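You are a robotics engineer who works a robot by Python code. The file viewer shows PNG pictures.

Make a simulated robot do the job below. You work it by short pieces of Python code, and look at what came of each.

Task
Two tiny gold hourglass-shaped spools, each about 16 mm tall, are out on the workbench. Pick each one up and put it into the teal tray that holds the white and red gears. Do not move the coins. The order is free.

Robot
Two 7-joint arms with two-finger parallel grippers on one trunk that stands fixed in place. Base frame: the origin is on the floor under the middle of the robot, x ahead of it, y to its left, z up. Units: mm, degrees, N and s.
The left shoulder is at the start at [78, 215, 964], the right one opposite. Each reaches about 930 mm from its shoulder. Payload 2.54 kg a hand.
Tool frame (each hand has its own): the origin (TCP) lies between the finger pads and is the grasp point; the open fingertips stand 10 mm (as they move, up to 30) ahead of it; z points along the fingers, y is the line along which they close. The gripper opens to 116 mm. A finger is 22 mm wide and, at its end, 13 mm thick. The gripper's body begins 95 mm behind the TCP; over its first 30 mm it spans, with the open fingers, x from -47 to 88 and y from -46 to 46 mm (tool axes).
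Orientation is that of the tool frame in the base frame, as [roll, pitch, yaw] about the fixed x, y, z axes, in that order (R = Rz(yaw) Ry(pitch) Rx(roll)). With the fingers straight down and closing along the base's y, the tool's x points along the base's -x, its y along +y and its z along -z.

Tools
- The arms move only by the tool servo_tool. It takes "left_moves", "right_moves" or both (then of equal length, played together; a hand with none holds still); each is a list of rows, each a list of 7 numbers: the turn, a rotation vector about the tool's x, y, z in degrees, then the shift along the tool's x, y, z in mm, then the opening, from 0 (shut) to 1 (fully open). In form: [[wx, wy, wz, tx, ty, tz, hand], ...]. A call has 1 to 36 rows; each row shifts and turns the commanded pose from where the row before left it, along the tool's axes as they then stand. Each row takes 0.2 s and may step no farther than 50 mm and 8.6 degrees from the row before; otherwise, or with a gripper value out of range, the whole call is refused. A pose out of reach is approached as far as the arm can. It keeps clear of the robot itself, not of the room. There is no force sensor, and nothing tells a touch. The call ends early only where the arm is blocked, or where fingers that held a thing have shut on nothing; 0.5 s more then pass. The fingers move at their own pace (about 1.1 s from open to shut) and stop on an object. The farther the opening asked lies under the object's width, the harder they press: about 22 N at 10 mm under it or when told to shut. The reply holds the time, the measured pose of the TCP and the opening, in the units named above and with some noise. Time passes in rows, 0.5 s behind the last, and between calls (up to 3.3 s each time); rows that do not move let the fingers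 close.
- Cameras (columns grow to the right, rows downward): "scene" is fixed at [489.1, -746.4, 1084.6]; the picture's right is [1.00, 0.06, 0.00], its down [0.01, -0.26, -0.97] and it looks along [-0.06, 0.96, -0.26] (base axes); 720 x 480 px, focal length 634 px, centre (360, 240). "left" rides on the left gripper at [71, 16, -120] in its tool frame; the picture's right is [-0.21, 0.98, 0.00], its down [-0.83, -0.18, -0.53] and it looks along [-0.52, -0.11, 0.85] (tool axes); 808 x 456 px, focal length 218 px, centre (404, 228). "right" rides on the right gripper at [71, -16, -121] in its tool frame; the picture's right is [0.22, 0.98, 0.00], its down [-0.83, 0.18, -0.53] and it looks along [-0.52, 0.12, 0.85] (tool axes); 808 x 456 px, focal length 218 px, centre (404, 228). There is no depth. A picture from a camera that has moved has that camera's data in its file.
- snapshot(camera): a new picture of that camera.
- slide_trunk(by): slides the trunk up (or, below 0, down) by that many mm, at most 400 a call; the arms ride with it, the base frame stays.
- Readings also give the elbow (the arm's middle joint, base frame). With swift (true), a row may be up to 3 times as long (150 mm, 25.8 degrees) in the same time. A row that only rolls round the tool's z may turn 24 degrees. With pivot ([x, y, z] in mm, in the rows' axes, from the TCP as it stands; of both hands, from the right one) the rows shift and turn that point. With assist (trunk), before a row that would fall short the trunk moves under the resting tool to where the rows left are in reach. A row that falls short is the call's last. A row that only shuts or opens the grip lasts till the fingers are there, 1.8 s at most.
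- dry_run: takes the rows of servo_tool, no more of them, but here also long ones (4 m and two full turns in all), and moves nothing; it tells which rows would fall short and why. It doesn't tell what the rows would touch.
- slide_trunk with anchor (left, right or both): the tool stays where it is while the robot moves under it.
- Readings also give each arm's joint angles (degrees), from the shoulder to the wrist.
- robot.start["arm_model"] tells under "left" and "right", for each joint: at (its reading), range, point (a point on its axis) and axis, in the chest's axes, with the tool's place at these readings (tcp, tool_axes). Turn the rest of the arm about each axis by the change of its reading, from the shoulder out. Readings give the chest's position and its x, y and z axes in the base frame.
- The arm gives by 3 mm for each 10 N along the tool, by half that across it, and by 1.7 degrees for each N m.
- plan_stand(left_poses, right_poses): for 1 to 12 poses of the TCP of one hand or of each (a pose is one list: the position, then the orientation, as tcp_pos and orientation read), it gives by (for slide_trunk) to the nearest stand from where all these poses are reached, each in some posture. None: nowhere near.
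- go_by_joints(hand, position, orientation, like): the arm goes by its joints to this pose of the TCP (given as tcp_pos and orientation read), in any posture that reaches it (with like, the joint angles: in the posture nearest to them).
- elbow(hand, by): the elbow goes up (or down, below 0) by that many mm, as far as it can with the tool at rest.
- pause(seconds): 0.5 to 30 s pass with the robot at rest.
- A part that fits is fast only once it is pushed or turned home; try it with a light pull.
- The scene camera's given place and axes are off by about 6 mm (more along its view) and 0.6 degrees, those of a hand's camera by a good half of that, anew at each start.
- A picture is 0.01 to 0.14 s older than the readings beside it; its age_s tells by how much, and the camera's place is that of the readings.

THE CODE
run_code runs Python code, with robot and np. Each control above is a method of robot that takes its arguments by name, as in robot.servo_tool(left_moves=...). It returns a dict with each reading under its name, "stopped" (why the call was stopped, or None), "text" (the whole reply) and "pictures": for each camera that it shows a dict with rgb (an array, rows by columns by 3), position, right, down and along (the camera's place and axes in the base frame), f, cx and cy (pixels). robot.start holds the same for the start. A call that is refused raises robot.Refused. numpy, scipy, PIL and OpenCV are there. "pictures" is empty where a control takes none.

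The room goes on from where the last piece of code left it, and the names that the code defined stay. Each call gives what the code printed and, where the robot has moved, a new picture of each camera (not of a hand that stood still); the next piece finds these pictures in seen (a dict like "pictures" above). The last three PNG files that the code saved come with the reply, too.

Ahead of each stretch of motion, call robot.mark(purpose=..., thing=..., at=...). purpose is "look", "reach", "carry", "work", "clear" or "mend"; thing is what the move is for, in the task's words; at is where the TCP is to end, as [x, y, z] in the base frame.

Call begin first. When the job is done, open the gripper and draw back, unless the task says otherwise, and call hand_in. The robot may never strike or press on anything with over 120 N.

Request:
begin()

```text
The code runs in /workdir/runs/start0.
t: 0.0
left_tcp_pos: [430.5, 215.8, 1080.4]
left_orientation: [-180.0, 0.0, -179.9]
left_grip_width: 116.2
left_joint angles: [-14.2, 143.2, 45.2, 94.3, 143.6, -100.3, 38.4]
left_elbow: [162.3, 413.6, 1241.6]
right_tcp_pos: [313.3, -113.3, 1098.0]
right_orientation: [179.9, 0.1, 180.0]
right_grip_width: 116.0
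right_joint angles: [135.8, 37.4, -75.3, 105.3, -38.6, 115.2, -94.6]
right_elbow: [273.7, -414.1, 1175.9]
trunk travel left (down, up): [-200.0, 89.0]
chest position: [47.9, 1.0, 963.1]
chest axes: [[1.0, -0.0002, 0.0], [0.0002, 1.0, 0.0], [0.0, 0.0, 1.0]]
at 0 s; pictures: scene, right, left
```

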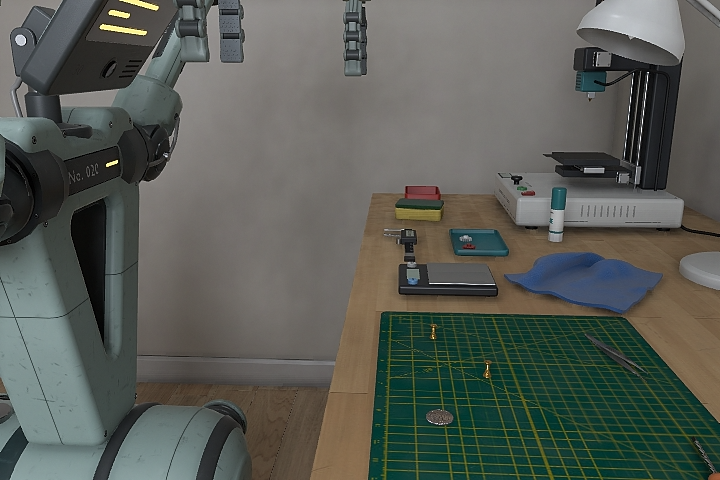

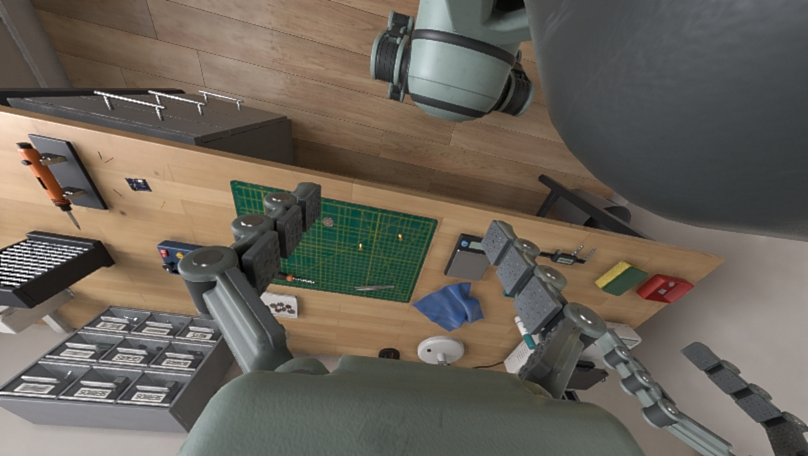

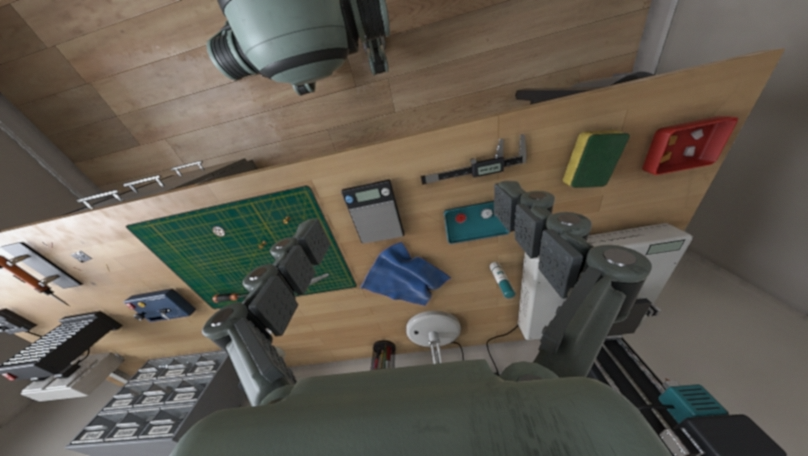

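```python
from PIL import Image
import json
S=robot.start
for k,v in S.items():
    if k not in('pictures','text'): print(k,v)
P=S['pictures']
for c,p in P.items():
    print(c,{k:(v if k!='rgb' else v.shape) for k,v in p.items()})
def crop(p,x0,y0,x1,y1,s,name):
    im=Image.fromarray(np.asarray(p['rgb']).astype(np.uint8)).crop((x0,y0,x1,y1)).resize(((x1-x0)*s,(y1-y0)*s),Image.BICUBIC); im.save(name)
crop(P['scene'],380,300,540,440,7,'a.png')
crop(P['scene'],380,180,580,300,6,'b.png')
crop(P['left'],190,120,550,310,4,'c.png')
```

```text
stopped None
t 0.0
left_tcp_pos [430.5, 215.8, 1080.4]
left_orientation [-180.0, 0.0, -179.9]
left_grip_width 116.2
left_joint angles [-14.2, 143.2, 45.2, 94.3, 143.6, -100.3, 38.4]
left_elbow [162.3, 413.6, 1241.6]
right_tcp_pos [313.3, -113.3, 1098.0]
right_orientation [179.9, 0.1, 180.0]
right_grip_width 116.0
right_joint angles [135.8, 37.4, -75.3, 105.3, -38.6, 115.2, -94.6]
right_elbow [273.7, -414.1, 1175.9]
trunk travel left (down, up) [-200.0, 89.0]
chest position [47.9, 1.0, 963.1]
chest axes [[1.0, -0.0002, 0.0], [0.0002, 1.0, 0.0], [0.0, 0.0, 1.0]]
arm_model {'left': {'at': [-14.25, 143.17, 45.15, 94.34, 143.57, -100.3, 38.4], 'range': [[-66.0, 170.0], [-23.0, 147.0], [-147.0, 147.0], [2.0, 144.0], [-164.0, 164.0], [-115.0, 115.0], [-172.0, 172.0]], 'point': [[30.0, 150.6, 0.0], [30.0, 215.0, 0.0], [50.7, 277.9, 81.5], [114.7, 413.5, 276.3], [203.7, 358.1, 311.6], [382.0, 216.8, 353.0], [382.0, 216.8, 298.0]], 'axis': [[0.0, -1.0, 0.0], [0.9692, 0.0, -0.2461], [-0.197, -0.5995, -0.7758], [0.5831, 0.5644, -0.5843], [-0.771, 0.6112, -0.179], [-0.6212, -0.7836, 0.0], [-0.0002, 0.0001, 1.0]], 'slides': [False, False, False, False, False, False, False], 'tcp': [382.0, 216.7, 118.0], 'tool_axes': [[-1.0, 0.0, -0.0002], [0.0, 1.0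, -0.0001], [0.0002, -0.0001, -1.0]]}, 'right': {'at': [135.79, 37.37, -75.28, 105.27, -38.6, 115.16, -94.61], 'range': [[-66.0, 170.0], [-23.0, 147.0], [-147.0, 147.0], [2.0, 144.0], [-164.0, 164.0], [-115.0, 115.0], [-172.0, 172.0]], 'point': [[30.0, -150.6, 0.0], [30.0, -215.0, 0.0], [88.2, -278.7, 59.8], [228.5, -412.1, 211.3], [248.4, -321.7, 271.9], [265.3, -113.3, 370.6], [265.3, -113.2, 315.6]], 'axis': [[0.0, -1.0, 0.0], [0.7168, 0.0, -0.6973], [0.5542, -0.6069, 0.5697], [-0.8008, -0.202, 0.5638], [0.0732, 0.9014, 0.4268], [-0.9967, 0.0812, -0.0004], [0.0006, 0.0018, -1.0]], 'slides': [False, False, False, False, False, False, False], 'tcp': [265.4, -112.8, 135.6], 'tool_axes': [[-1.0, 0.0007, -0.0006], [0.0007, 1.0, 0.0018], [0.0006, 0.0018, -1.0]]}}
scene {'position': array([ 489.1, -746.4, 1084.6]), 'right': array([0.9983, 0.0577, 0.    ]), 'down': array([ 0.0149, -0.2572, -0.9663]), 'along': array([-0.0558,  0.9646, -0.2576]), 'f': 634.4, 'cx': 360.0, 'cy': 240.0, 'age_s': 0.021, 'rgb': (480, 720, 3)}
right {'position': array([ 243.5, -128.1, 1221.5]), 'right': array([-0.2134,  0.977 ,  0.0014]), 'down': array([0.8254, 0.1795, 0.5352]), 'along': array([ 0.5226,  0.1154, -0.8447]), 'f': 217.8, 'cx': 404.0, 'cy': 228.0, 'age_s': 0.041, 'rgb': (456, 808, 3)}
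left {'position': array([ 358.7,  231.6, 1202.6]), 'right': array([2.136e-01, 9.770e-01, 7.000e-04]), 'down': array([ 0.8257, -0.181 ,  0.5343]), 'along': array([ 0.5221, -0.1135, -0.8452]), 'f': 217.8, 'cx': 404.0, 'cy': 228.0, 'age_s': 0.05, 'rgb': (456, 808, 3)}
at 0 s; pictures: a.png, b.png, c.png
```

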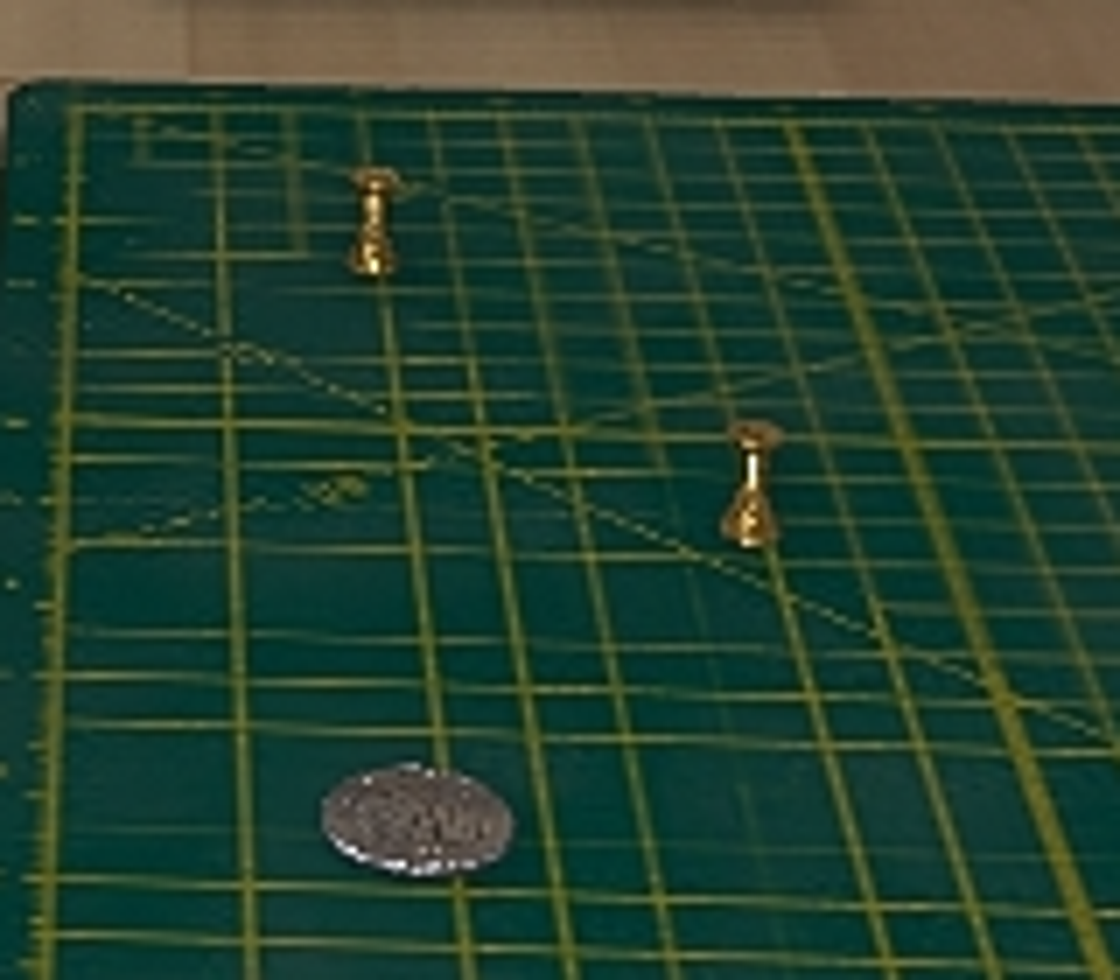

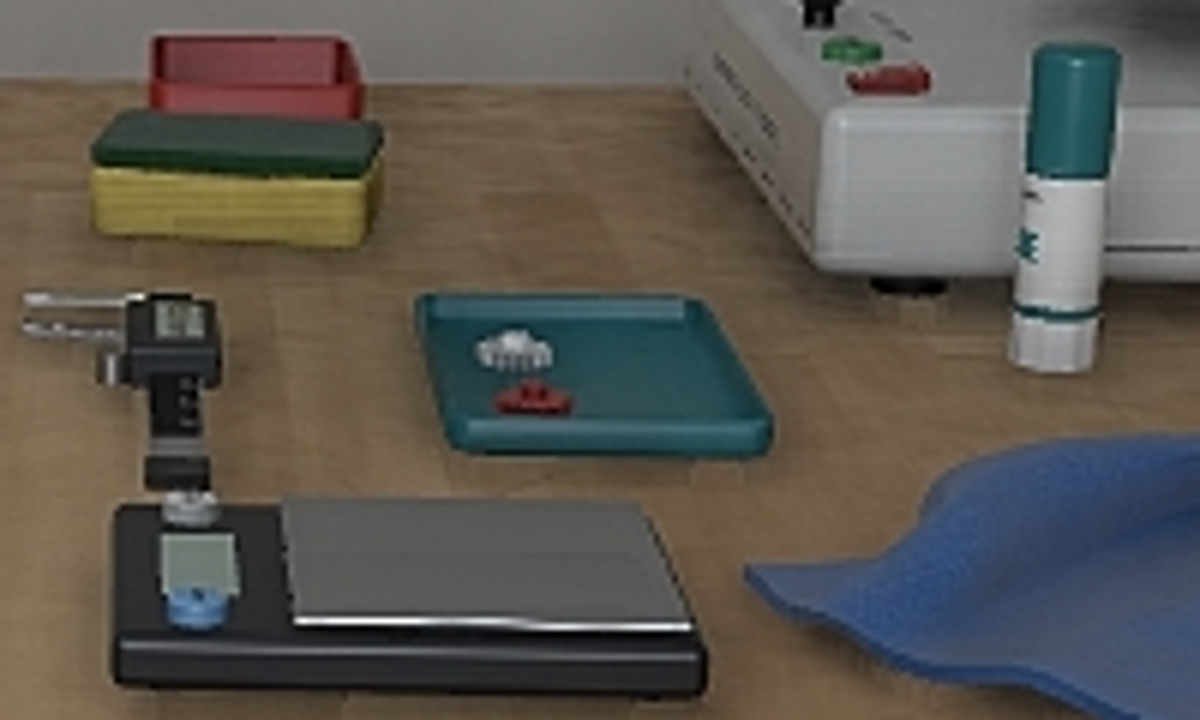

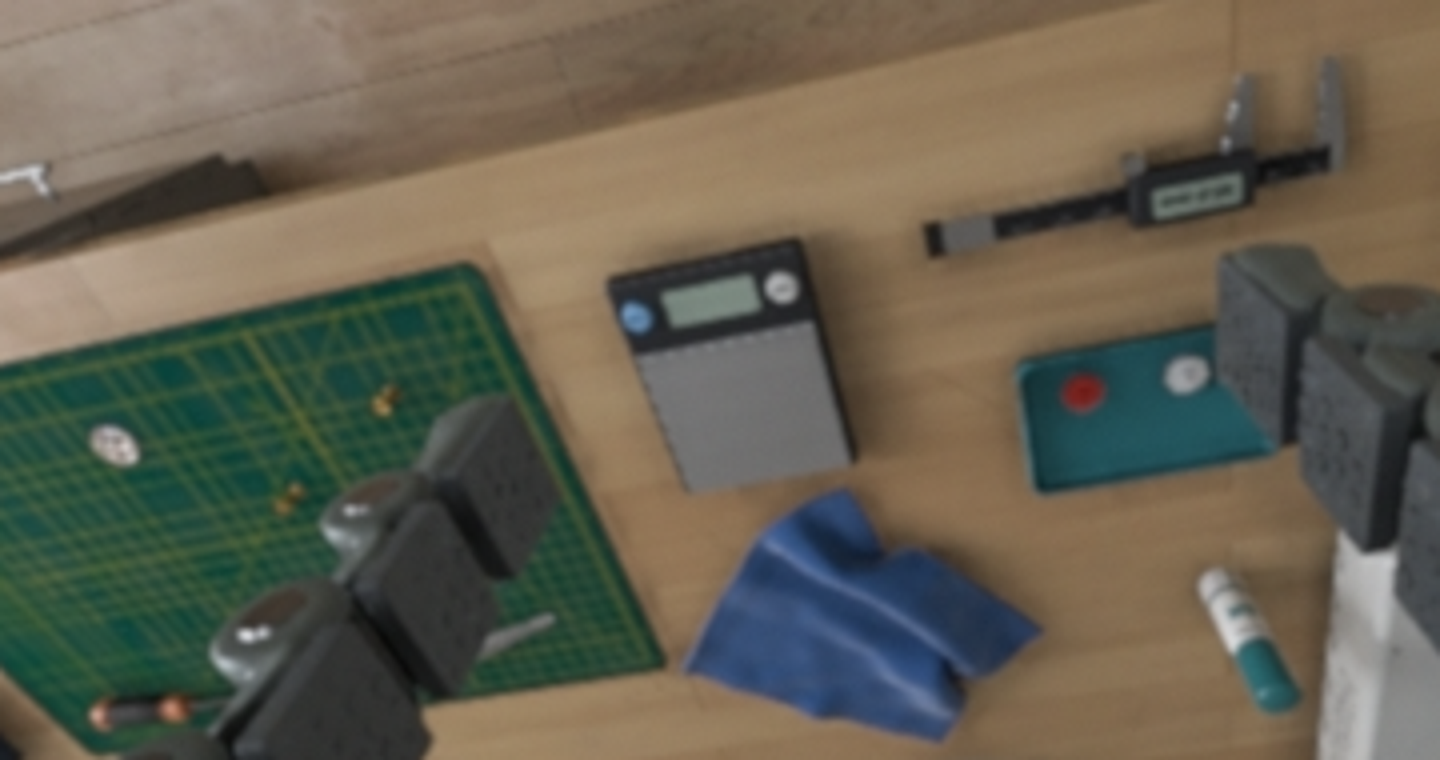

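```python
crop(P['right'],310,190,490,310,7,'a.png')
crop(P['left'],200,170,340,270,9,'b.png')
crop(P['right'],0,120,330,340,4,'c.png')
```

```text
at 0 s; pictures: a.png, b.png, c.png
```

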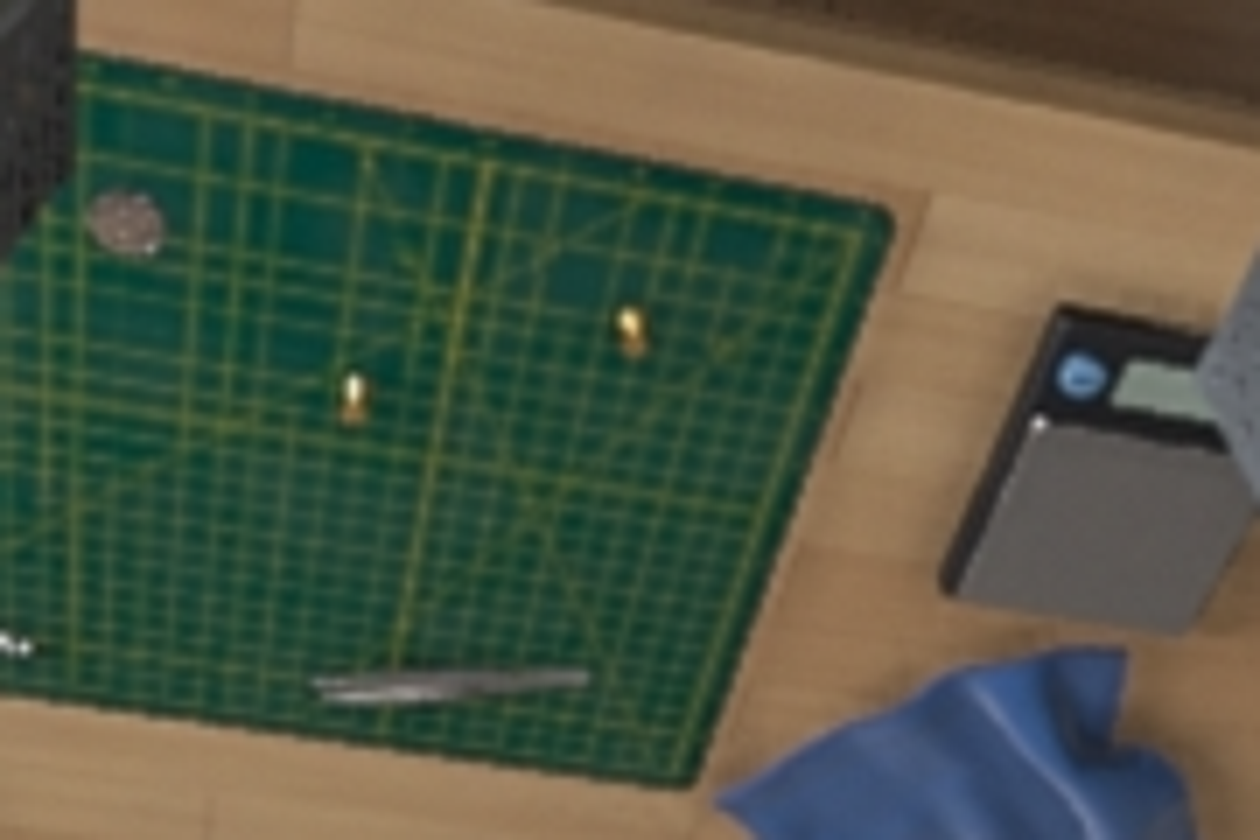

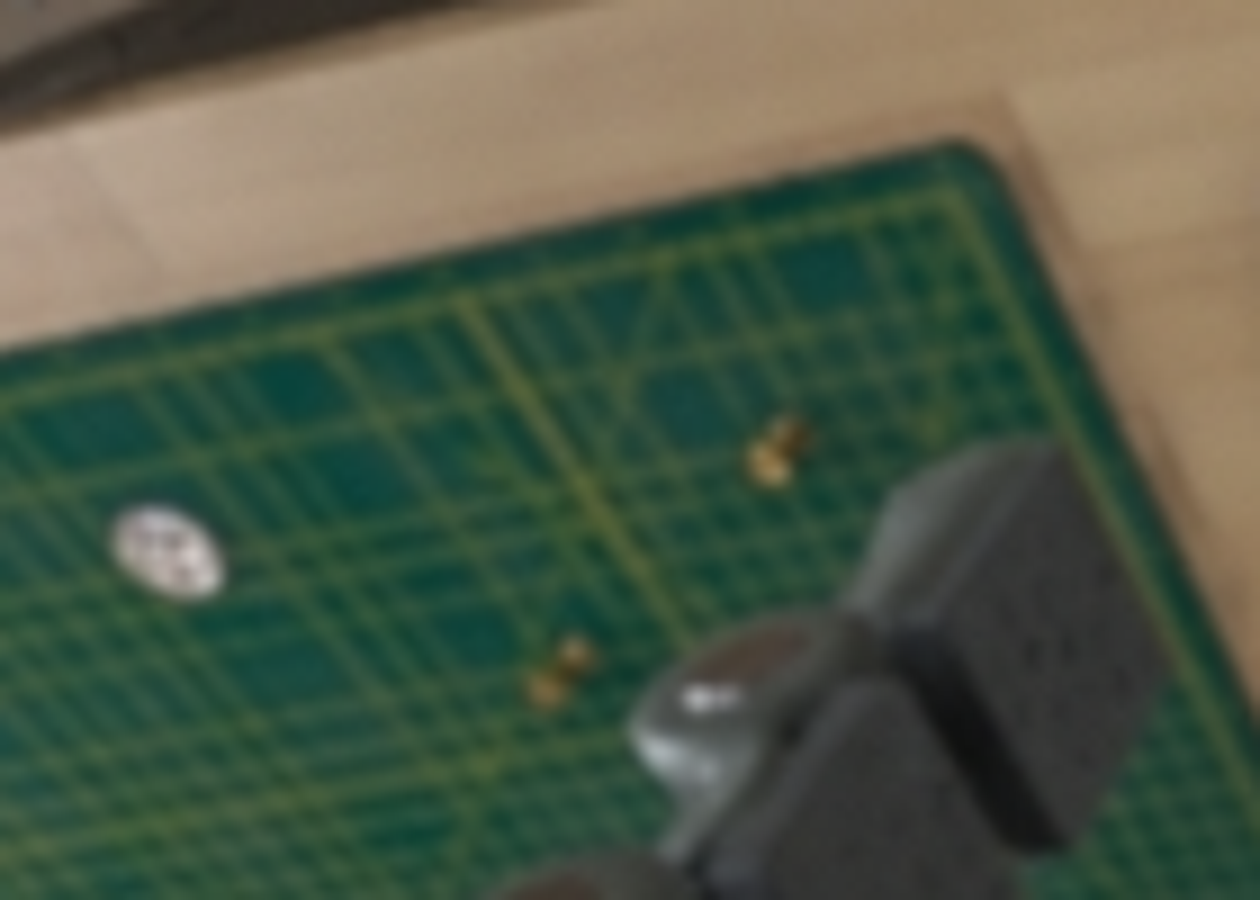

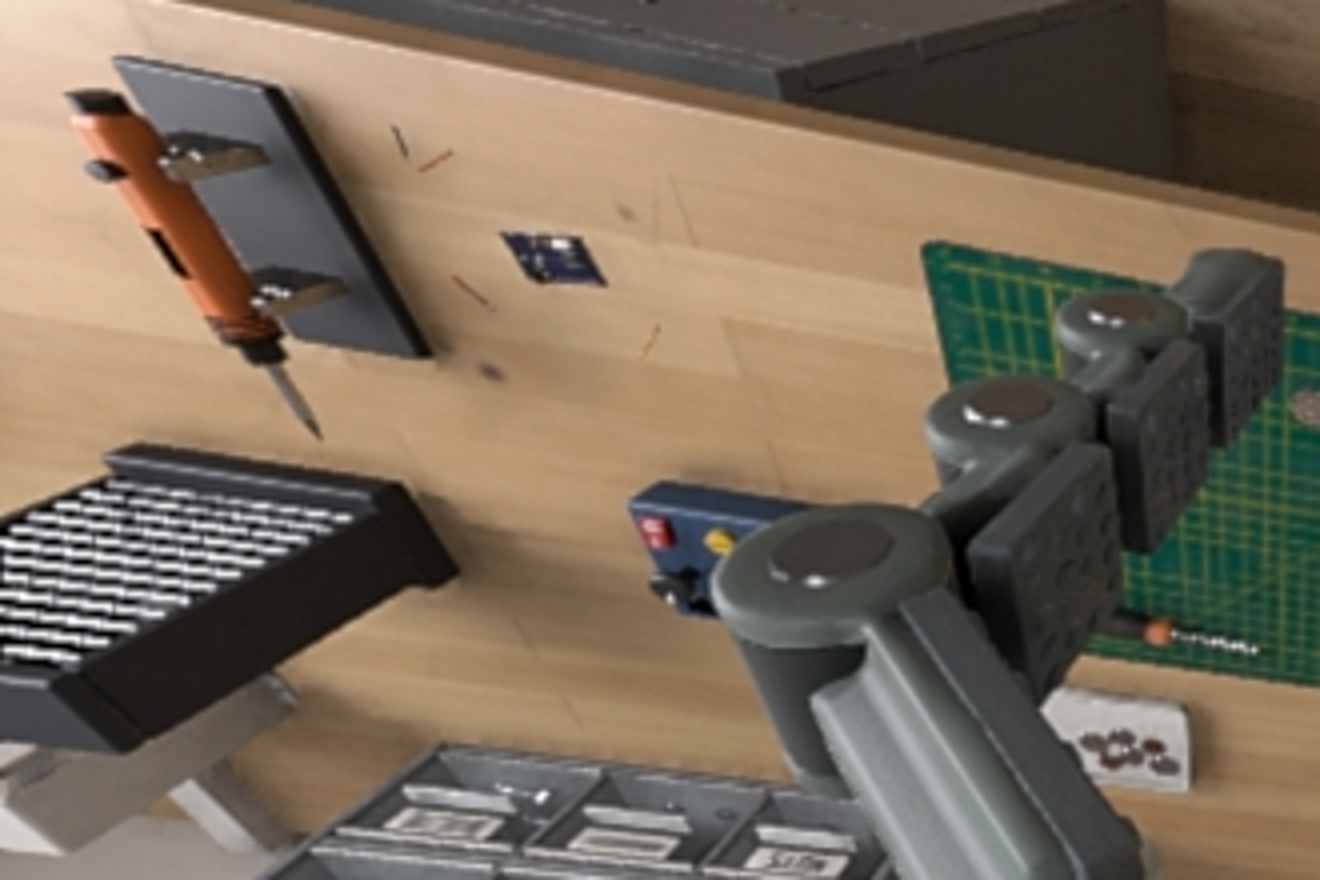

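```python
from scipy.spatial.transform import Rotation as Rot
np.set_printoptions(precision=1,suppress=True)
def ray(p,u,v):
    d=np.array(p['along'])+np.array(p['right'])*(u-p['cx'])/p['f']+np.array(p['down'])*(v-p['cy'])/p['f']
    return np.array(p['position'],float),d/np.linalg.norm(d)
def proj(p,X):
    d=np.array(X,float)-p['position']; z=d@p['along']
    return np.array([p['cx']+p['f']*(d@p['right'])/z,p['cy']+p['f']*(d@p['down'])/z])
def tri(obs):
    A=np.zeros((3,3));b=np.zeros(3)
    for p,u,v in obs:
        o,d=ray(p,u,v);M=np.eye(3)-np.outer(d,d);A+=M;b+=M@o
    X=np.linalg.solve(A,b)
    return X,[proj(p,X)-[u,v] for p,u,v in obs]
def onz(p,u,v,z):
    o,d=ray(p,u,v);return o+d*(z-o[2])/d[2]
sc,L,R=P['scene'],P['left'],P['right']
sa=lambda x,y:(sc,380+x/7,300+y/7)
sb=lambda x,y:(sc,380+x/6,180+y/6)
ra=lambda x,y:(R,310+x/7,190+y/7)
lb=lambda x,y:(L,200+x/9,170+y/9)
lc=lambda x,y:(L,190+x/4,120+y/4)
pts={'coin':[sa(417,818),ra(126,222),lb(168,553)],
'A base':[sa(372,262),ra(628,320),lb(789,436)],
'A top':[sa(375,179),ra(634,342),lb(768,466)],
'B base':[sa(749,528),ra(353,385),lb(576,655)],
'B top':[sa(754,434),ra(353,410),lb(547,688)],
'matcorner':[sa(78,107),ra(856,233),lb(952,196)],
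'gridx':[sa(68,422),ra(487,168),lb(468,300)],
'blue':[sb(197,600),ra(1081,375),lc(636,317)],
'red':[sb(534,397),lc(1083,392)],
'white':[sb(515,348),lc(1187,374)],
'tray near1':[sb(452,422),lc(1019,366)],
'tray near2':[sb(772,420),lc(1037,491)],
'tray far2':[sb(700,297),lc(1280,452)],
'glue top':[sb(1078,52),lc(1278,697)],
}
for k,o in pts.items():
    print(k,*tri(o))
    if len(o)==3: print('    LR',tri(o[1:])[0],'SL',tri([o[0],o[2]])[0],'SR',tri(o[:2])[0])
```

```text
coin [ 532.3 -241.5  787.8] [array([2.1, 1.4]), array([1.2, 0.2]), array([-1.9, -0.2])]
    LR [ 537.  -246.2  780.6] SL [ 532.2 -237.9  787.5] SR [ 530.4 -243.7  790.4]
A base [535.2 -71.  788.3] [array([1.2, 1.6]), array([1.4, 0.3]), array([-1.6,  0. ])]
    LR [539.7 -73.3 780.7] SL [534.8 -67.  788.9] SR [533.3 -74.7 791.7]
A top [535.2 -69.2 802.2] [array([1. , 1.6]), array([1.2, 0.6]), array([-1.6, -0.2])]
    LR [539.3 -71.4 795.3] SL [535.  -65.6 803. ] SR [533.1 -72.4 805. ]
B base [ 584.3 -159.9  787.1] [array([1.4, 2.1]), array([1.6, 0.3]), array([-1.9,  0.1])]
    LR [ 590.7 -164.4  777.8] SL [ 584.2 -155.1  787.2] SR [ 581.9 -163.5  790.7]
B top [ 584.2 -158.4  801.4] [array([1.1, 1.7]), array([1.2, 0.4]), array([-1.6,  0. ])]
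    LR [ 589.2 -162.   794.3] SL [ 584.2 -154.5  801.7] SR [ 582.1 -161.2  804.2]
matcorner [486.   -4.  787.5] [array([0.7, 1.6]), array([1.3, 0.5]), array([-1.5, -0.1])]
    LR [489.2  -5.2 780.4] SL [485.8  -0.6 788.5] SR [484.5  -7.8 790.7]
gridx [ 486.7 -128.   786.4] [array([1.6, 1.3]), array([ 1.3, -0.2]), array([-1.8,  0.2])]
    LR [ 490.2 -130.7  779.7] SL [ 486.  -124.3  786.3] SR [ 485.4 -131.   789.6]
blue [514.4  82.6 804.9] [array([0.5, 1.9]), array([1.6, 0.6]), array([-1.5,  0.2])]
    LR [518.3  82.4 796.7] SL [513.9  86.1 806.4] SR [512.6  77.  808.6]
red [612.8 301.7 795.9] [array([-0.8,  0.4]), array([0.2, 0.6])]
white [613.3 356.4 796. ] [array([-0.6,  0.3]), array([0.2, 0.6])]
tray near1 [587.7 269.6 797.8] [array([-0.3,  0.2]), array([0.1, 0.3])]
tray near2 [673.2 270.4 798.2] [array([-1.4,  0.9]), array([0.3, 1.1])]
tray far2 [673.9 405.5 799.5] [array([-1.1,  0.8]), array([0.3, 1. ])]
glue top [775.  375.7 881.9] [array([-1.1,  1.1]), array([0.4, 1.3])]
at 0 s; pictures: none, as the robot has not moved
```

```python
def Rm(o): return Rot.from_euler('xyz',o,degrees=True)
DOWN=[180,0,180]
def rows_from(p0,o0,poses):
    rows=[];p=np.array(p0,float);Rr=Rm(o0)
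    for q,Rq,g in poses:
        w=(Rr.inv()*Rq).as_rotvec(degrees=True); t=Rr.inv().apply(np.array(q)-p)
        rows.append([*map(float,w),*map(float,t),float(g)]);p=np.array(q,float);Rr=Rq
    return rows
D=Rm(DOWN)
wp=[[535,-70,870],[535,-70,818],[535,-70,880],[600,250,890],[648,362,860],[648,362,820],[648,362,880],[584,100,890],[584,-159,870],[584,-159,818],[584,-159,880],[600,200,890],[648,312,860],[648,312,820]]
r=robot.dry_run(left_moves=rows_from(S['left_tcp_pos'],S['left_orientation'],[(w,D,0.3) for w in wp]))
print(r['text'])
print('lamp base',tri([(L,433,326),(R,440,349)]),onz(sc,680,264,805))
crop(sc,540,0,720,300,4,'a.png');crop(L,360,290,520,380,7,'b.png');crop(sc,160,0,400,100,5,'c.png')
```

```text
left hand would fall short: row 1, 2, 3, 4, 8, 9, 10, 11, 12 (row 1: joint 2 at its end (1 is at the shoulder); short by 215.0 mm and 0.0 degrees; another posture of the arm reaches the last pose; with assist the robot looks for a place from which the rows are in reach)
lamp base (array([1026.9,  184.4,  766.4]), [array([0. , 0.6]), array([ 0.1, -0.5])]) [915.2 188.9 805. ]
at 0 s; pictures: scene, a.png, b.png, c.png
```

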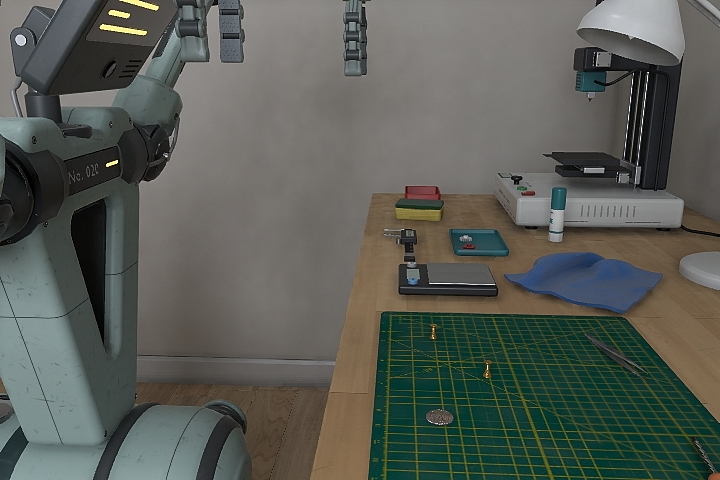

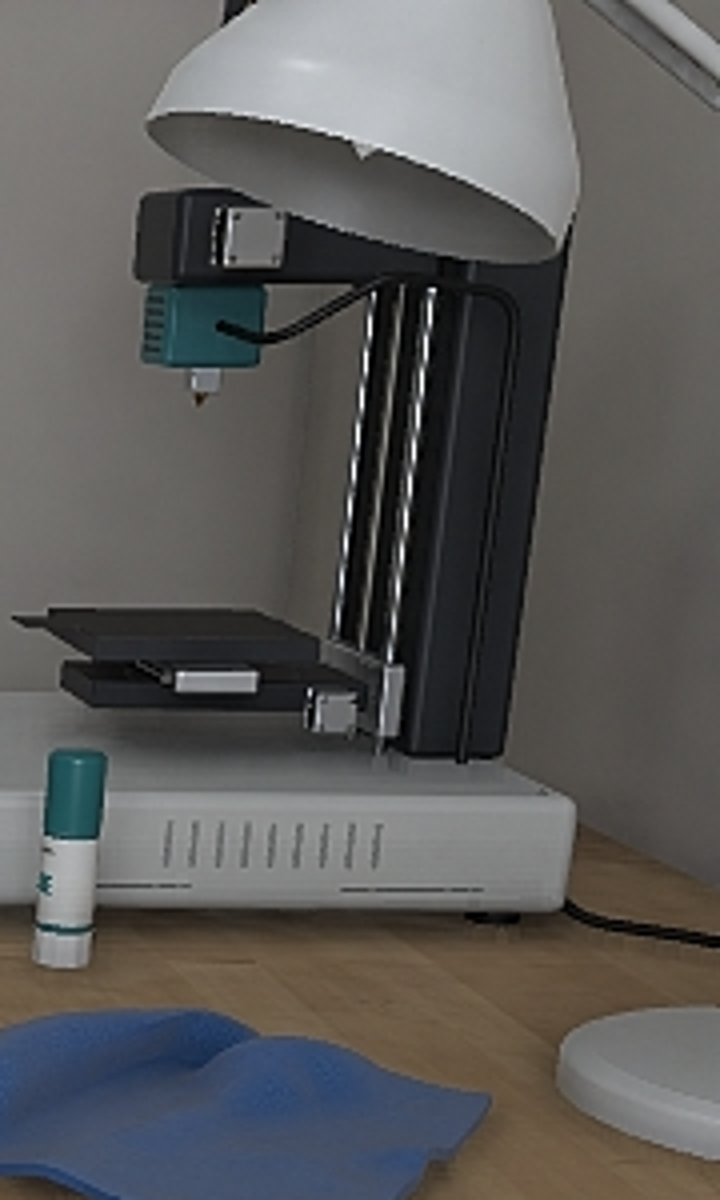

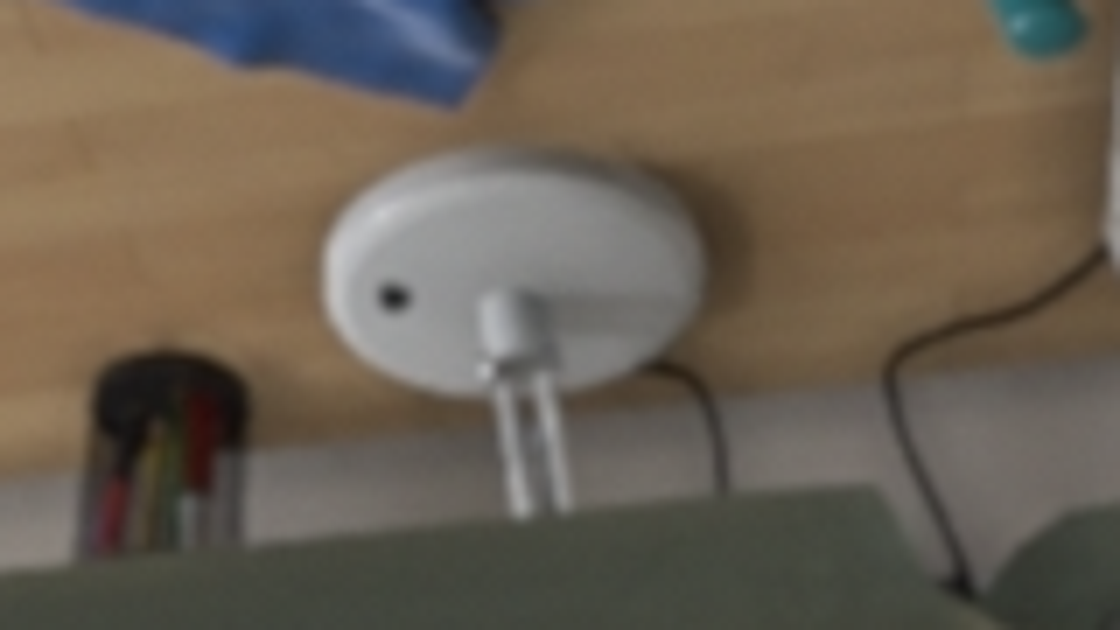

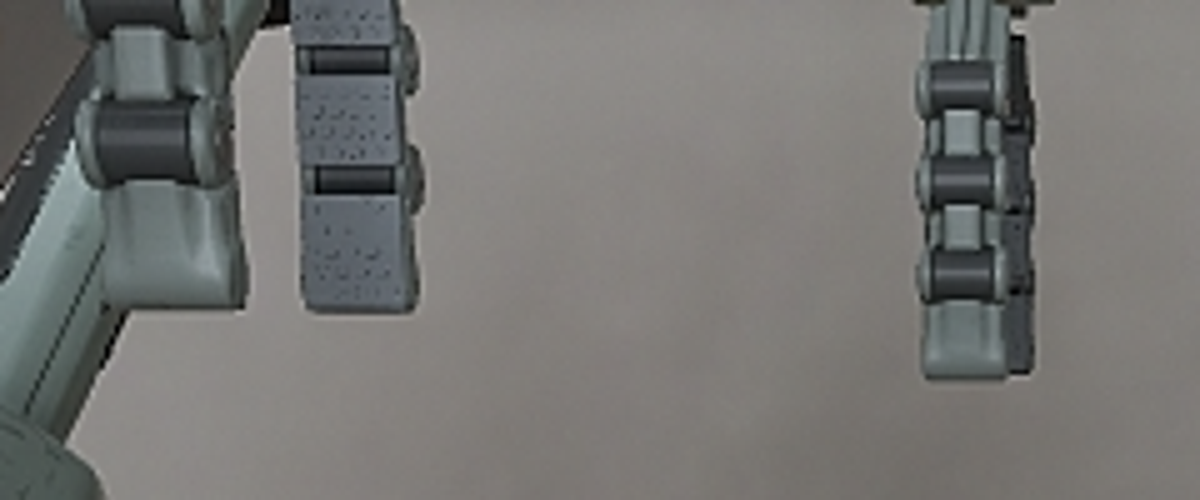

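```python
from scipy.optimize import least_squares
CH=np.array(S['chest position'])
def fk(q,side='left',ch=None):
    ch=CH if ch is None else ch
    m=S['arm_model'][side];Rr=np.eye(3);t=np.zeros(3);pts=[]
    for i in range(7):
        a=np.array(m['axis'][i]);a=a/np.linalg.norm(a);p=np.array(m['point'][i])
        pts.append(Rr@p+t+ch)
        Ri=Rot.from_rotvec(a*np.radians(q[i]-m['at'][i])).as_matrix()
        t=t+Rr@(p-Ri@p);Rr=Rr@Ri
    return Rr@np.array(m['tcp'])+t+ch,Rr@np.array(m['tool_axes']).T,np.array(pts)
def ik(X,Rt,q0,side='left',w=0.002,ez=None):
    rg=np.array(S['arm_model'][side]['range'])
    def f(q):
        p,Rr,pts=fk(q,side)
        e=[p-X,5*Rot.from_matrix(Rr@Rt.as_matrix().T).as_rotvec(degrees=True),w*(q-q0)]
        if ez is not None:e.append([0.05*(pts[3][2]-ez)])
        return np.concatenate(e)
    s=least_squares(f,np.clip(q0,rg[:,0]+1,rg[:,1]-1),bounds=(rg[:,0],rg[:,1]))
    return s.x,np.linalg.norm(s.fun[:6])
q0=np.array(S['left_joint angles']);p0=np.array(S['left_tcp_pos'])
rng=np.random.default_rng(0);rg=np.array(S['arm_model']['left']['range'])
def dev(q1,X):
    ds=[];tl=[]
    for s in np.linspace(0,1,21):
        p,Rr,_=fk(q0+(q1-q0)*s);u=np.clip((p-p0)@(X-p0)/((X-p0)@(X-p0)),0,1)
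        ds.append(np.linalg.norm(p-p0-u*(X-p0)));tl.append(np.degrees(np.arccos(np.clip(-Rr[2,2],-1,1))))
    return round(max(ds)),round(max(tl))
X=np.array([535,-70,920.]);out=[]
for i in range(60):
    q,e=ik(X,D,rng.uniform(rg[:,0],rg[:,1]))
    if e<1: out.append((np.linalg.norm(q-q0),q,fk(q)[2][3],dev(q,X)))
for o in sorted(out,key=lambda o:o[0]):print(round(o[0]),*o[1:])
print(robot.plan_stand(left_poses=[[535,-70,818,*DOWN],[584,-159,818,*DOWN],[584,-159,880,*DOWN],[648,362,820,*DOWN]])['text'])
```

```text
221 [  96.6    3.4  -66.2   74.8   90.3 -115.    72.9] [ 425.2  218.6 1011.2] (294, 44)
221 [  96.6    3.4  -66.2   74.8   90.3 -115.    72.9] [ 425.2  218.6 1011.2] (294, 44)
221 [  96.6    3.4  -66.2   74.8   90.3 -115.    72.9] [ 425.2  218.6 1011.2] (294, 44)
221 [  96.6    3.4  -66.2   74.8   90.3 -115.    72.9] [ 425.2  218.6 1011.2] (294, 44)
221 [  96.6    3.4  -66.2   74.8   90.3 -115.    72.9] [ 425.2  218.6 1011.2] (294, 44)
221 [  96.6    3.4  -66.2   74.8   90.3 -115.    72.9] [ 425.2  218.6 1011.2] (294, 44)
221 [  96.6    3.4  -66.2   74.8   90.3 -115.    72.9] [ 425.2  218.6 1011.2] (294, 44)
229 [ 106.8    6.4  -81.3   74.8  103.7 -104.2   71.5] [ 412.2  235.3 1066.9] (275, 49)
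230 [ 107.8    6.5  -82.8   74.8  105.1 -103.2   71.2] [ 410.4  236.1 1072.5] (273, 50)
235 [112.8   6.8 -90.1  74.8 111.3 -98.3  69.6] [ 400.4  237.9 1098.8] (265, 53)
238 [115.4   6.7 -93.8  74.8 114.5 -95.9  68.5] [ 394.7  237.4 1111.8] (260, 54)
244 [119.5   6.3 -99.8  74.8 119.9 -92.1  66.6] [ 384.2  234.6 1132.7] (253, 57)
259 [ 129.4    3.2 -114.5   74.8  133.8  -83.6   60.2] [ 353.9  217.5 1179.3] (238, 64)
400 [ 116.5    6.7  -95.4   74.8  -64.    94.8 -112. ] [ 391.9  236.9 1117.7] (490, 124)
400 [ 115.5    6.7  -93.9   74.8  -65.3   95.8 -111.5] [ 394.4  237.4 1112.3] (491, 125)
400 [ 115.     6.8  -93.2   74.8  -66.    96.3 -111.3] [ 395.6  237.6 1109.8] (491, 125)
400 [ 114.5    6.8  -92.5   74.8  -66.6   96.7 -111.1] [ 396.7  237.7 1107.3] (491, 125)
400 [ 113.2    6.8  -90.7   74.8  -68.2   97.9 -110.6] [ 399.5  237.9 1100.9] (491, 125)
401 [ 108.3    6.6  -83.5   74.8  -74.3  102.7 -109. ] [ 409.5  236.5 1075.1] (492, 127)
404 [ 101.8    5.3  -74.1   74.8  -82.6  109.3 -107.6] [ 419.6  229.3 1040.2] (492, 129)
406 [ 139.1   -2.9 -129.9   74.8  -29.5   76.3 -129.2] [ 316.   183.1 1218.4] (467, 116)
408 [  96.6    3.4  -66.2   74.8  -89.8  115.  -107.1] [ 425.2  218.7 1011.2] (491, 130)
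by: 0.0
at 0 s; pictures: scene
```

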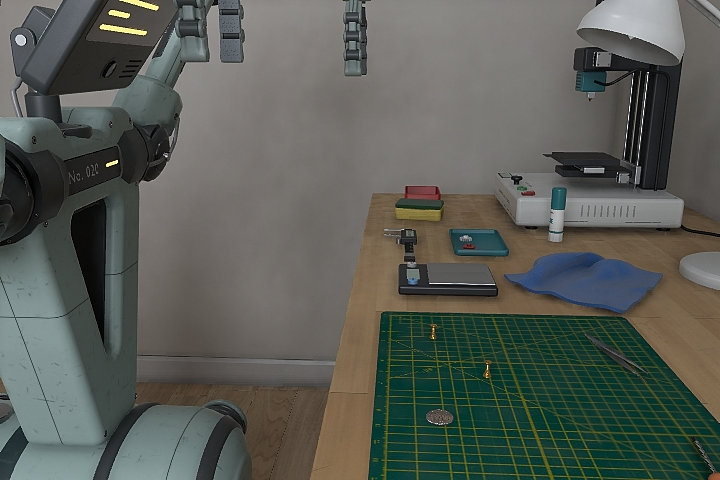

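```python
q1,e=ik(X,D,np.array([122,6,-104,75,124,-90,65.]))
print(q1,e)
for s in np.linspace(0,1,11):
    p,Rr,pts=fk(q0+(q1-q0)*s);print(round(s,1),p,'z',np.round(Rr[:,2],2).tolist(),'elbow',pts[3],'wrist',pts[5])
q=q1
for w in wp:
    q,e=ik(np.array(w,float),D,q);print(w,q,round(e,1),fk(q)[2][3])
for Xe in ([535,-70,920],[535,-70,880],[535,-70,980],[540,0,930],[540,60,950],[560,120,960]):
    for ez in (1130,1170,1200):
        q,e=ik(np.array(Xe,float),D,q1,ez=ez);print(Xe,ez,q,dev(q,np.array(Xe,float)))
```

```text
[ 122.3    5.7 -103.9   74.8  123.6  -89.6   65. ] 4.4866459317403963e-07
0.0 [ 429.8  217.3 1081.8] z [0.0, -0.0, -1.0] elbow [ 162.4  414.3 1239.6] wrist [ 429.5  217.5 1316.8]
0.1 [ 424.2  329.8 1098.4] z [0.13, -0.19, -0.97] elbow [  97.3  479.9 1193.1] wrist [ 392.7  375.4 1326.8]
0.2 [ 415.8  413.4 1072.1] z [0.24, -0.39, -0.89] elbow [  61.1  529.1 1119.9] wrist [ 360.4  505.9 1280.9]
0.3 [ 427.   449.7 1017.7] z [0.28, -0.58, -0.77] elbow [  63.   558.4 1036.9] wrist [ 362.1  586.4 1197.5]
0.4 [463.  430.6 961.4] z [0.23, -0.74, -0.63] elbow [103.  565.7 963.4] wrist [ 407.8  603.7 1110.6]
0.5 [510.7 360.8 925.4] z [0.11, -0.83, -0.54] elbow [171.7 550.6 916.5] wrist [ 483.9  556.5 1052.6]
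0.6 [548.8 256.1 915.7] z [-0.05, -0.85, -0.53] elbow [253.1 514.4 906.7] wrist [ 561.2  455.4 1039.5]
0.7 [561.9 139.7 921.9] z [-0.21, -0.77, -0.61] elbow [328.1 460.  935.4] wrist [ 610.2  319.9 1064.9]
0.8 [552.   36.  927.2] z [-0.27, -0.58, -0.76] elbow [379.7 391.5 995.1] wrist [ 616.3  173.4 1106.7]
0.9 [536.1 -36.6 923.4] z [-0.21, -0.32, -0.93] elbow [ 396.8  313.6 1071.2] wrist [ 584.6   38.1 1140.9]
1.0 [535. -70. 920.] z [-0.0, -0.0, -1.0] elbow [ 376.4  231.4 1146.3] wrist [ 535.   -69.9 1155. ]
[535, -70, 870] [ 119.1    6.3 -106.3   79.1  120.9  -84.4   67. ] 0.0 [ 386.6  235.7 1128.2]
[535, -70, 818] [ 115.4    6.4 -109.    82.1  117.7  -79.2   68.7] 0.0 [ 396.7  236.5 1107.6]
[535, -70, 880] [ 119.7    6.3 -105.7   78.4  121.4  -85.4   66.6] 0.0 [ 384.7  235.2 1131.8]
[600, 250, 890] [ 121.9   41.5 -113.1   81.8  113.2  -92.6   36. ] 0.0 [ 314.6  434.5 1101.5]
[648, 362, 860] [ 116.7   43.8 -115.6   65.1  109.8  -92.3   17.4] 0.0 [ 318.4  445.5 1074.4]
[648, 362, 820] [ 113.8   45.1 -116.5   67.6  108.8  -88.1   18.4] 0.0 [ 319.3  451.2 1059.6]
[648, 362, 880] [ 118.1   43.  -115.2   63.5  110.3  -94.4   16.8] 0.0 [ 318.5  441.7 1081.8]
[584, 100, 890] [ 121.4   26.2 -110.7   82.8  118.3  -88.4   51.1] 0.0 [ 356.8  353.8 1124.9]
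[584, -159, 870] [ 114.   -12.9 -107.    48.5  122.1  -89.9   57.7] 0.0 [ 388.2  119.6 1094.8]
[584, -159, 818] [ 110.3  -11.9 -109.2   52.6  120.1  -84.7   59.7] 0.0 [ 397.7  125.4 1074.6]
[584, -159, 880] [ 114.7  -13.2 -106.5   47.4  122.4  -91.    57.3] 0.0 [ 386.1  117.8 1098.3]
[600, 200, 890] [ 121.8   36.3 -112.9   82.   115.3  -90.9   40.8] 0.0 [ 330.9  408.4 1111. ]
[648, 312, 860] [ 117.2   40.6 -115.8   68.4  111.5  -90.9   23.4] 0.0 [ 328.8  430.1 1082.1]
[648, 312, 820] [ 114.3   41.7 -116.7   70.9  110.2  -86.8   24.4] 0.0 [ 330.8  435.4 1067.3]
[535, -70, 920] 1130 [119.    6.3 -99.   74.8 119.2 -92.6  66.9] (254, 56)
[535, -70, 920] 1170 [ 127.4    4.1 -111.4   74.8  130.7  -85.3   61.8] (242, 62)
[535, -70, 920] 1200 [ 134.3    0.6 -122.    74.8  141.6  -79.8   56. ] (229, 67)
[535, -70, 880] 1130 [ 119.3    6.4 -105.2   78.4  120.9  -85.7   66.8] (251, 57)
[535, -70, 880] 1170 [ 127.7    3.2 -117.1   78.4  132.7  -78.4   61.3] (238, 63)
[535, -70, 880] 1200 [ 134.6   -1.3 -127.6   78.4  144.5  -72.8   54.8] (223, 69)
[535, -70, 980] 1130 [ 118.4    4.6  -89.3   67.8  115.6 -103.    66.3] (263, 56)
[535, -70, 980] 1170 [ 126.9    3.7 -102.9   67.8  127.6  -95.5   61.6] (251, 61)
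[535, -70, 980] 1200 [ 133.9    1.4 -114.4   67.8  138.5  -90.    56.5] (240, 66)
[540, 0, 930] 1130 [119.8  16.5 -98.9  81.6 118.2 -94.3  63.9] (251, 51)
[540, 0, 930] 1170 [ 128.2   14.3 -111.1   81.6  127.9  -87.1   59.3] (240, 57)
[540, 0, 930] 1200 [ 134.8   11.1 -121.    81.6  136.7  -81.7   54.3] (230, 61)
[540, 60, 950] 1130 [121.2  24.5 -98.   85.  117.8 -97.7  60.4] (251, 48)
[540, 60, 950] 1170 [ 130.    22.4 -110.8   85.   126.5  -90.5   55.8] (241, 53)
[540, 60, 950] 1200 [ 136.6   19.4 -120.9   85.   134.3  -85.1   51.3] (233, 57)
[560, 120, 960] 1130 [ 122.9   30.  -101.    82.9  117.4  -99.5   52.5] (262, 46)
[560, 120, 960] 1170 [ 131.9   27.4 -114.9   82.9  126.4  -92.2   48. ] (252, 51)
[560, 120, 960] 1200 [ 138.5   23.9 -125.8   82.9  134.3  -86.8   43.4] (244, 55)
at 0 s; pictures: none, as the robot has not moved
```

```python
robot.mark(purpose="reach",thing="first gold spool",at=[535,-70,818])
try:
    r=robot.go_by_joints(hand='left',position=[535,-70,920],orientation=[180,0,180],like=[float(x) for x in q1])
    print(r['text'])
except robot.Refused as e: print('refused',e)
```

```text
t: 5.8
left_tcp_pos: [535.0, -69.9, 919.9]
left_orientation: [-179.8, 0.3, 179.9]
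left_grip_width: 116.2
left_joint angles: [121.6, 6.2, -102.8, 75.4, 122.4, -89.9, 65.5]
left_elbow: [380.1, 233.6, 1141.4]
right_tcp_pos: [313.3, -113.3, 1098.1]
right_orientation: [179.9, 0.1, 180.0]
right_grip_width: 116.0
right_joint angles: [135.8, 37.3, -75.2, 105.2, -38.6, 115.2, -94.6]
right_elbow: [274.2, -414.2, 1175.9]
trunk travel left (down, up): [-200.0, 89.0]
chest position: [47.9, 1.0, 962.6]
chest axes: [[1.0, 0.0, 0.0], [0.0, 1.0, 0.0], [0.0, 0.0, 1.0]]
at 6 s; pictures: scene, left
```

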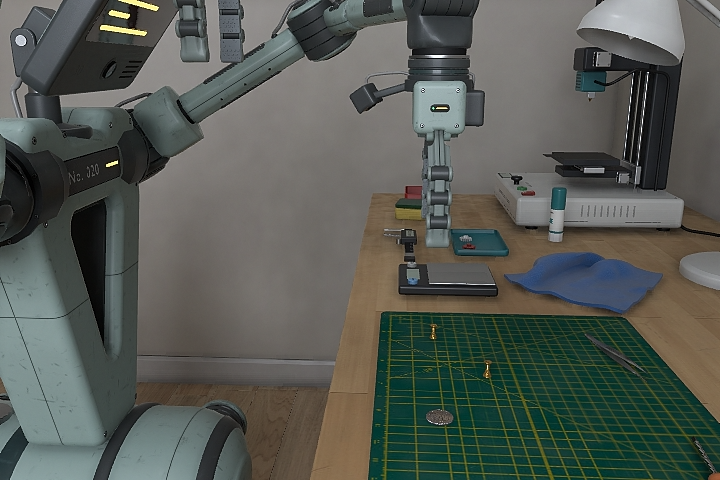

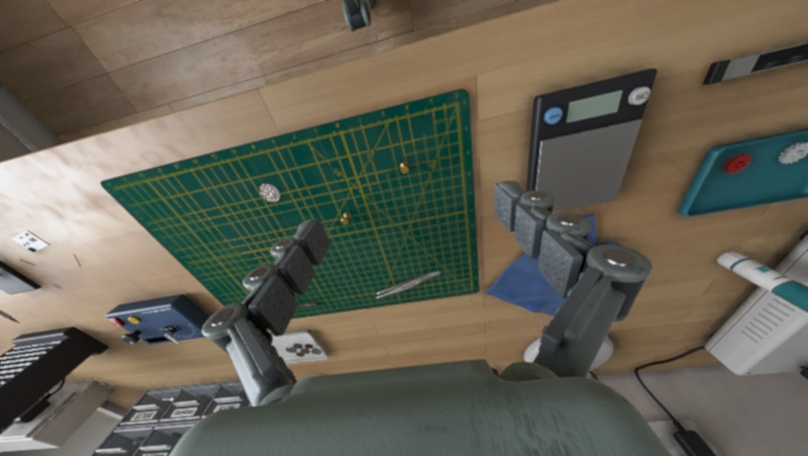

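```python
r1=r;L1=seen['left'];sc1=seen['scene']
print({k:v.tolist() if hasattr(v,'tolist') else v for k,v in L1.items() if k!='rgb'})
crop(L1,250,80,490,240,6,'a.png');crop(L1,520,60,808,280,5,'b.png');crop(sc1,400,190,480,260,12,'c.png')
```

```text
{'position': [463.7, -53.3, 1039.4], 'right': [0.2154, 0.9765, -0.0025], 'down': [0.8243, -0.1806, 0.5365], 'along': [0.5235, -0.1176, -0.8439], 'f': 217.8, 'cx': 404.0, 'cy': 228.0, 'age_s': 0.046}
at 6 s; pictures: a.png, b.png, c.png
```

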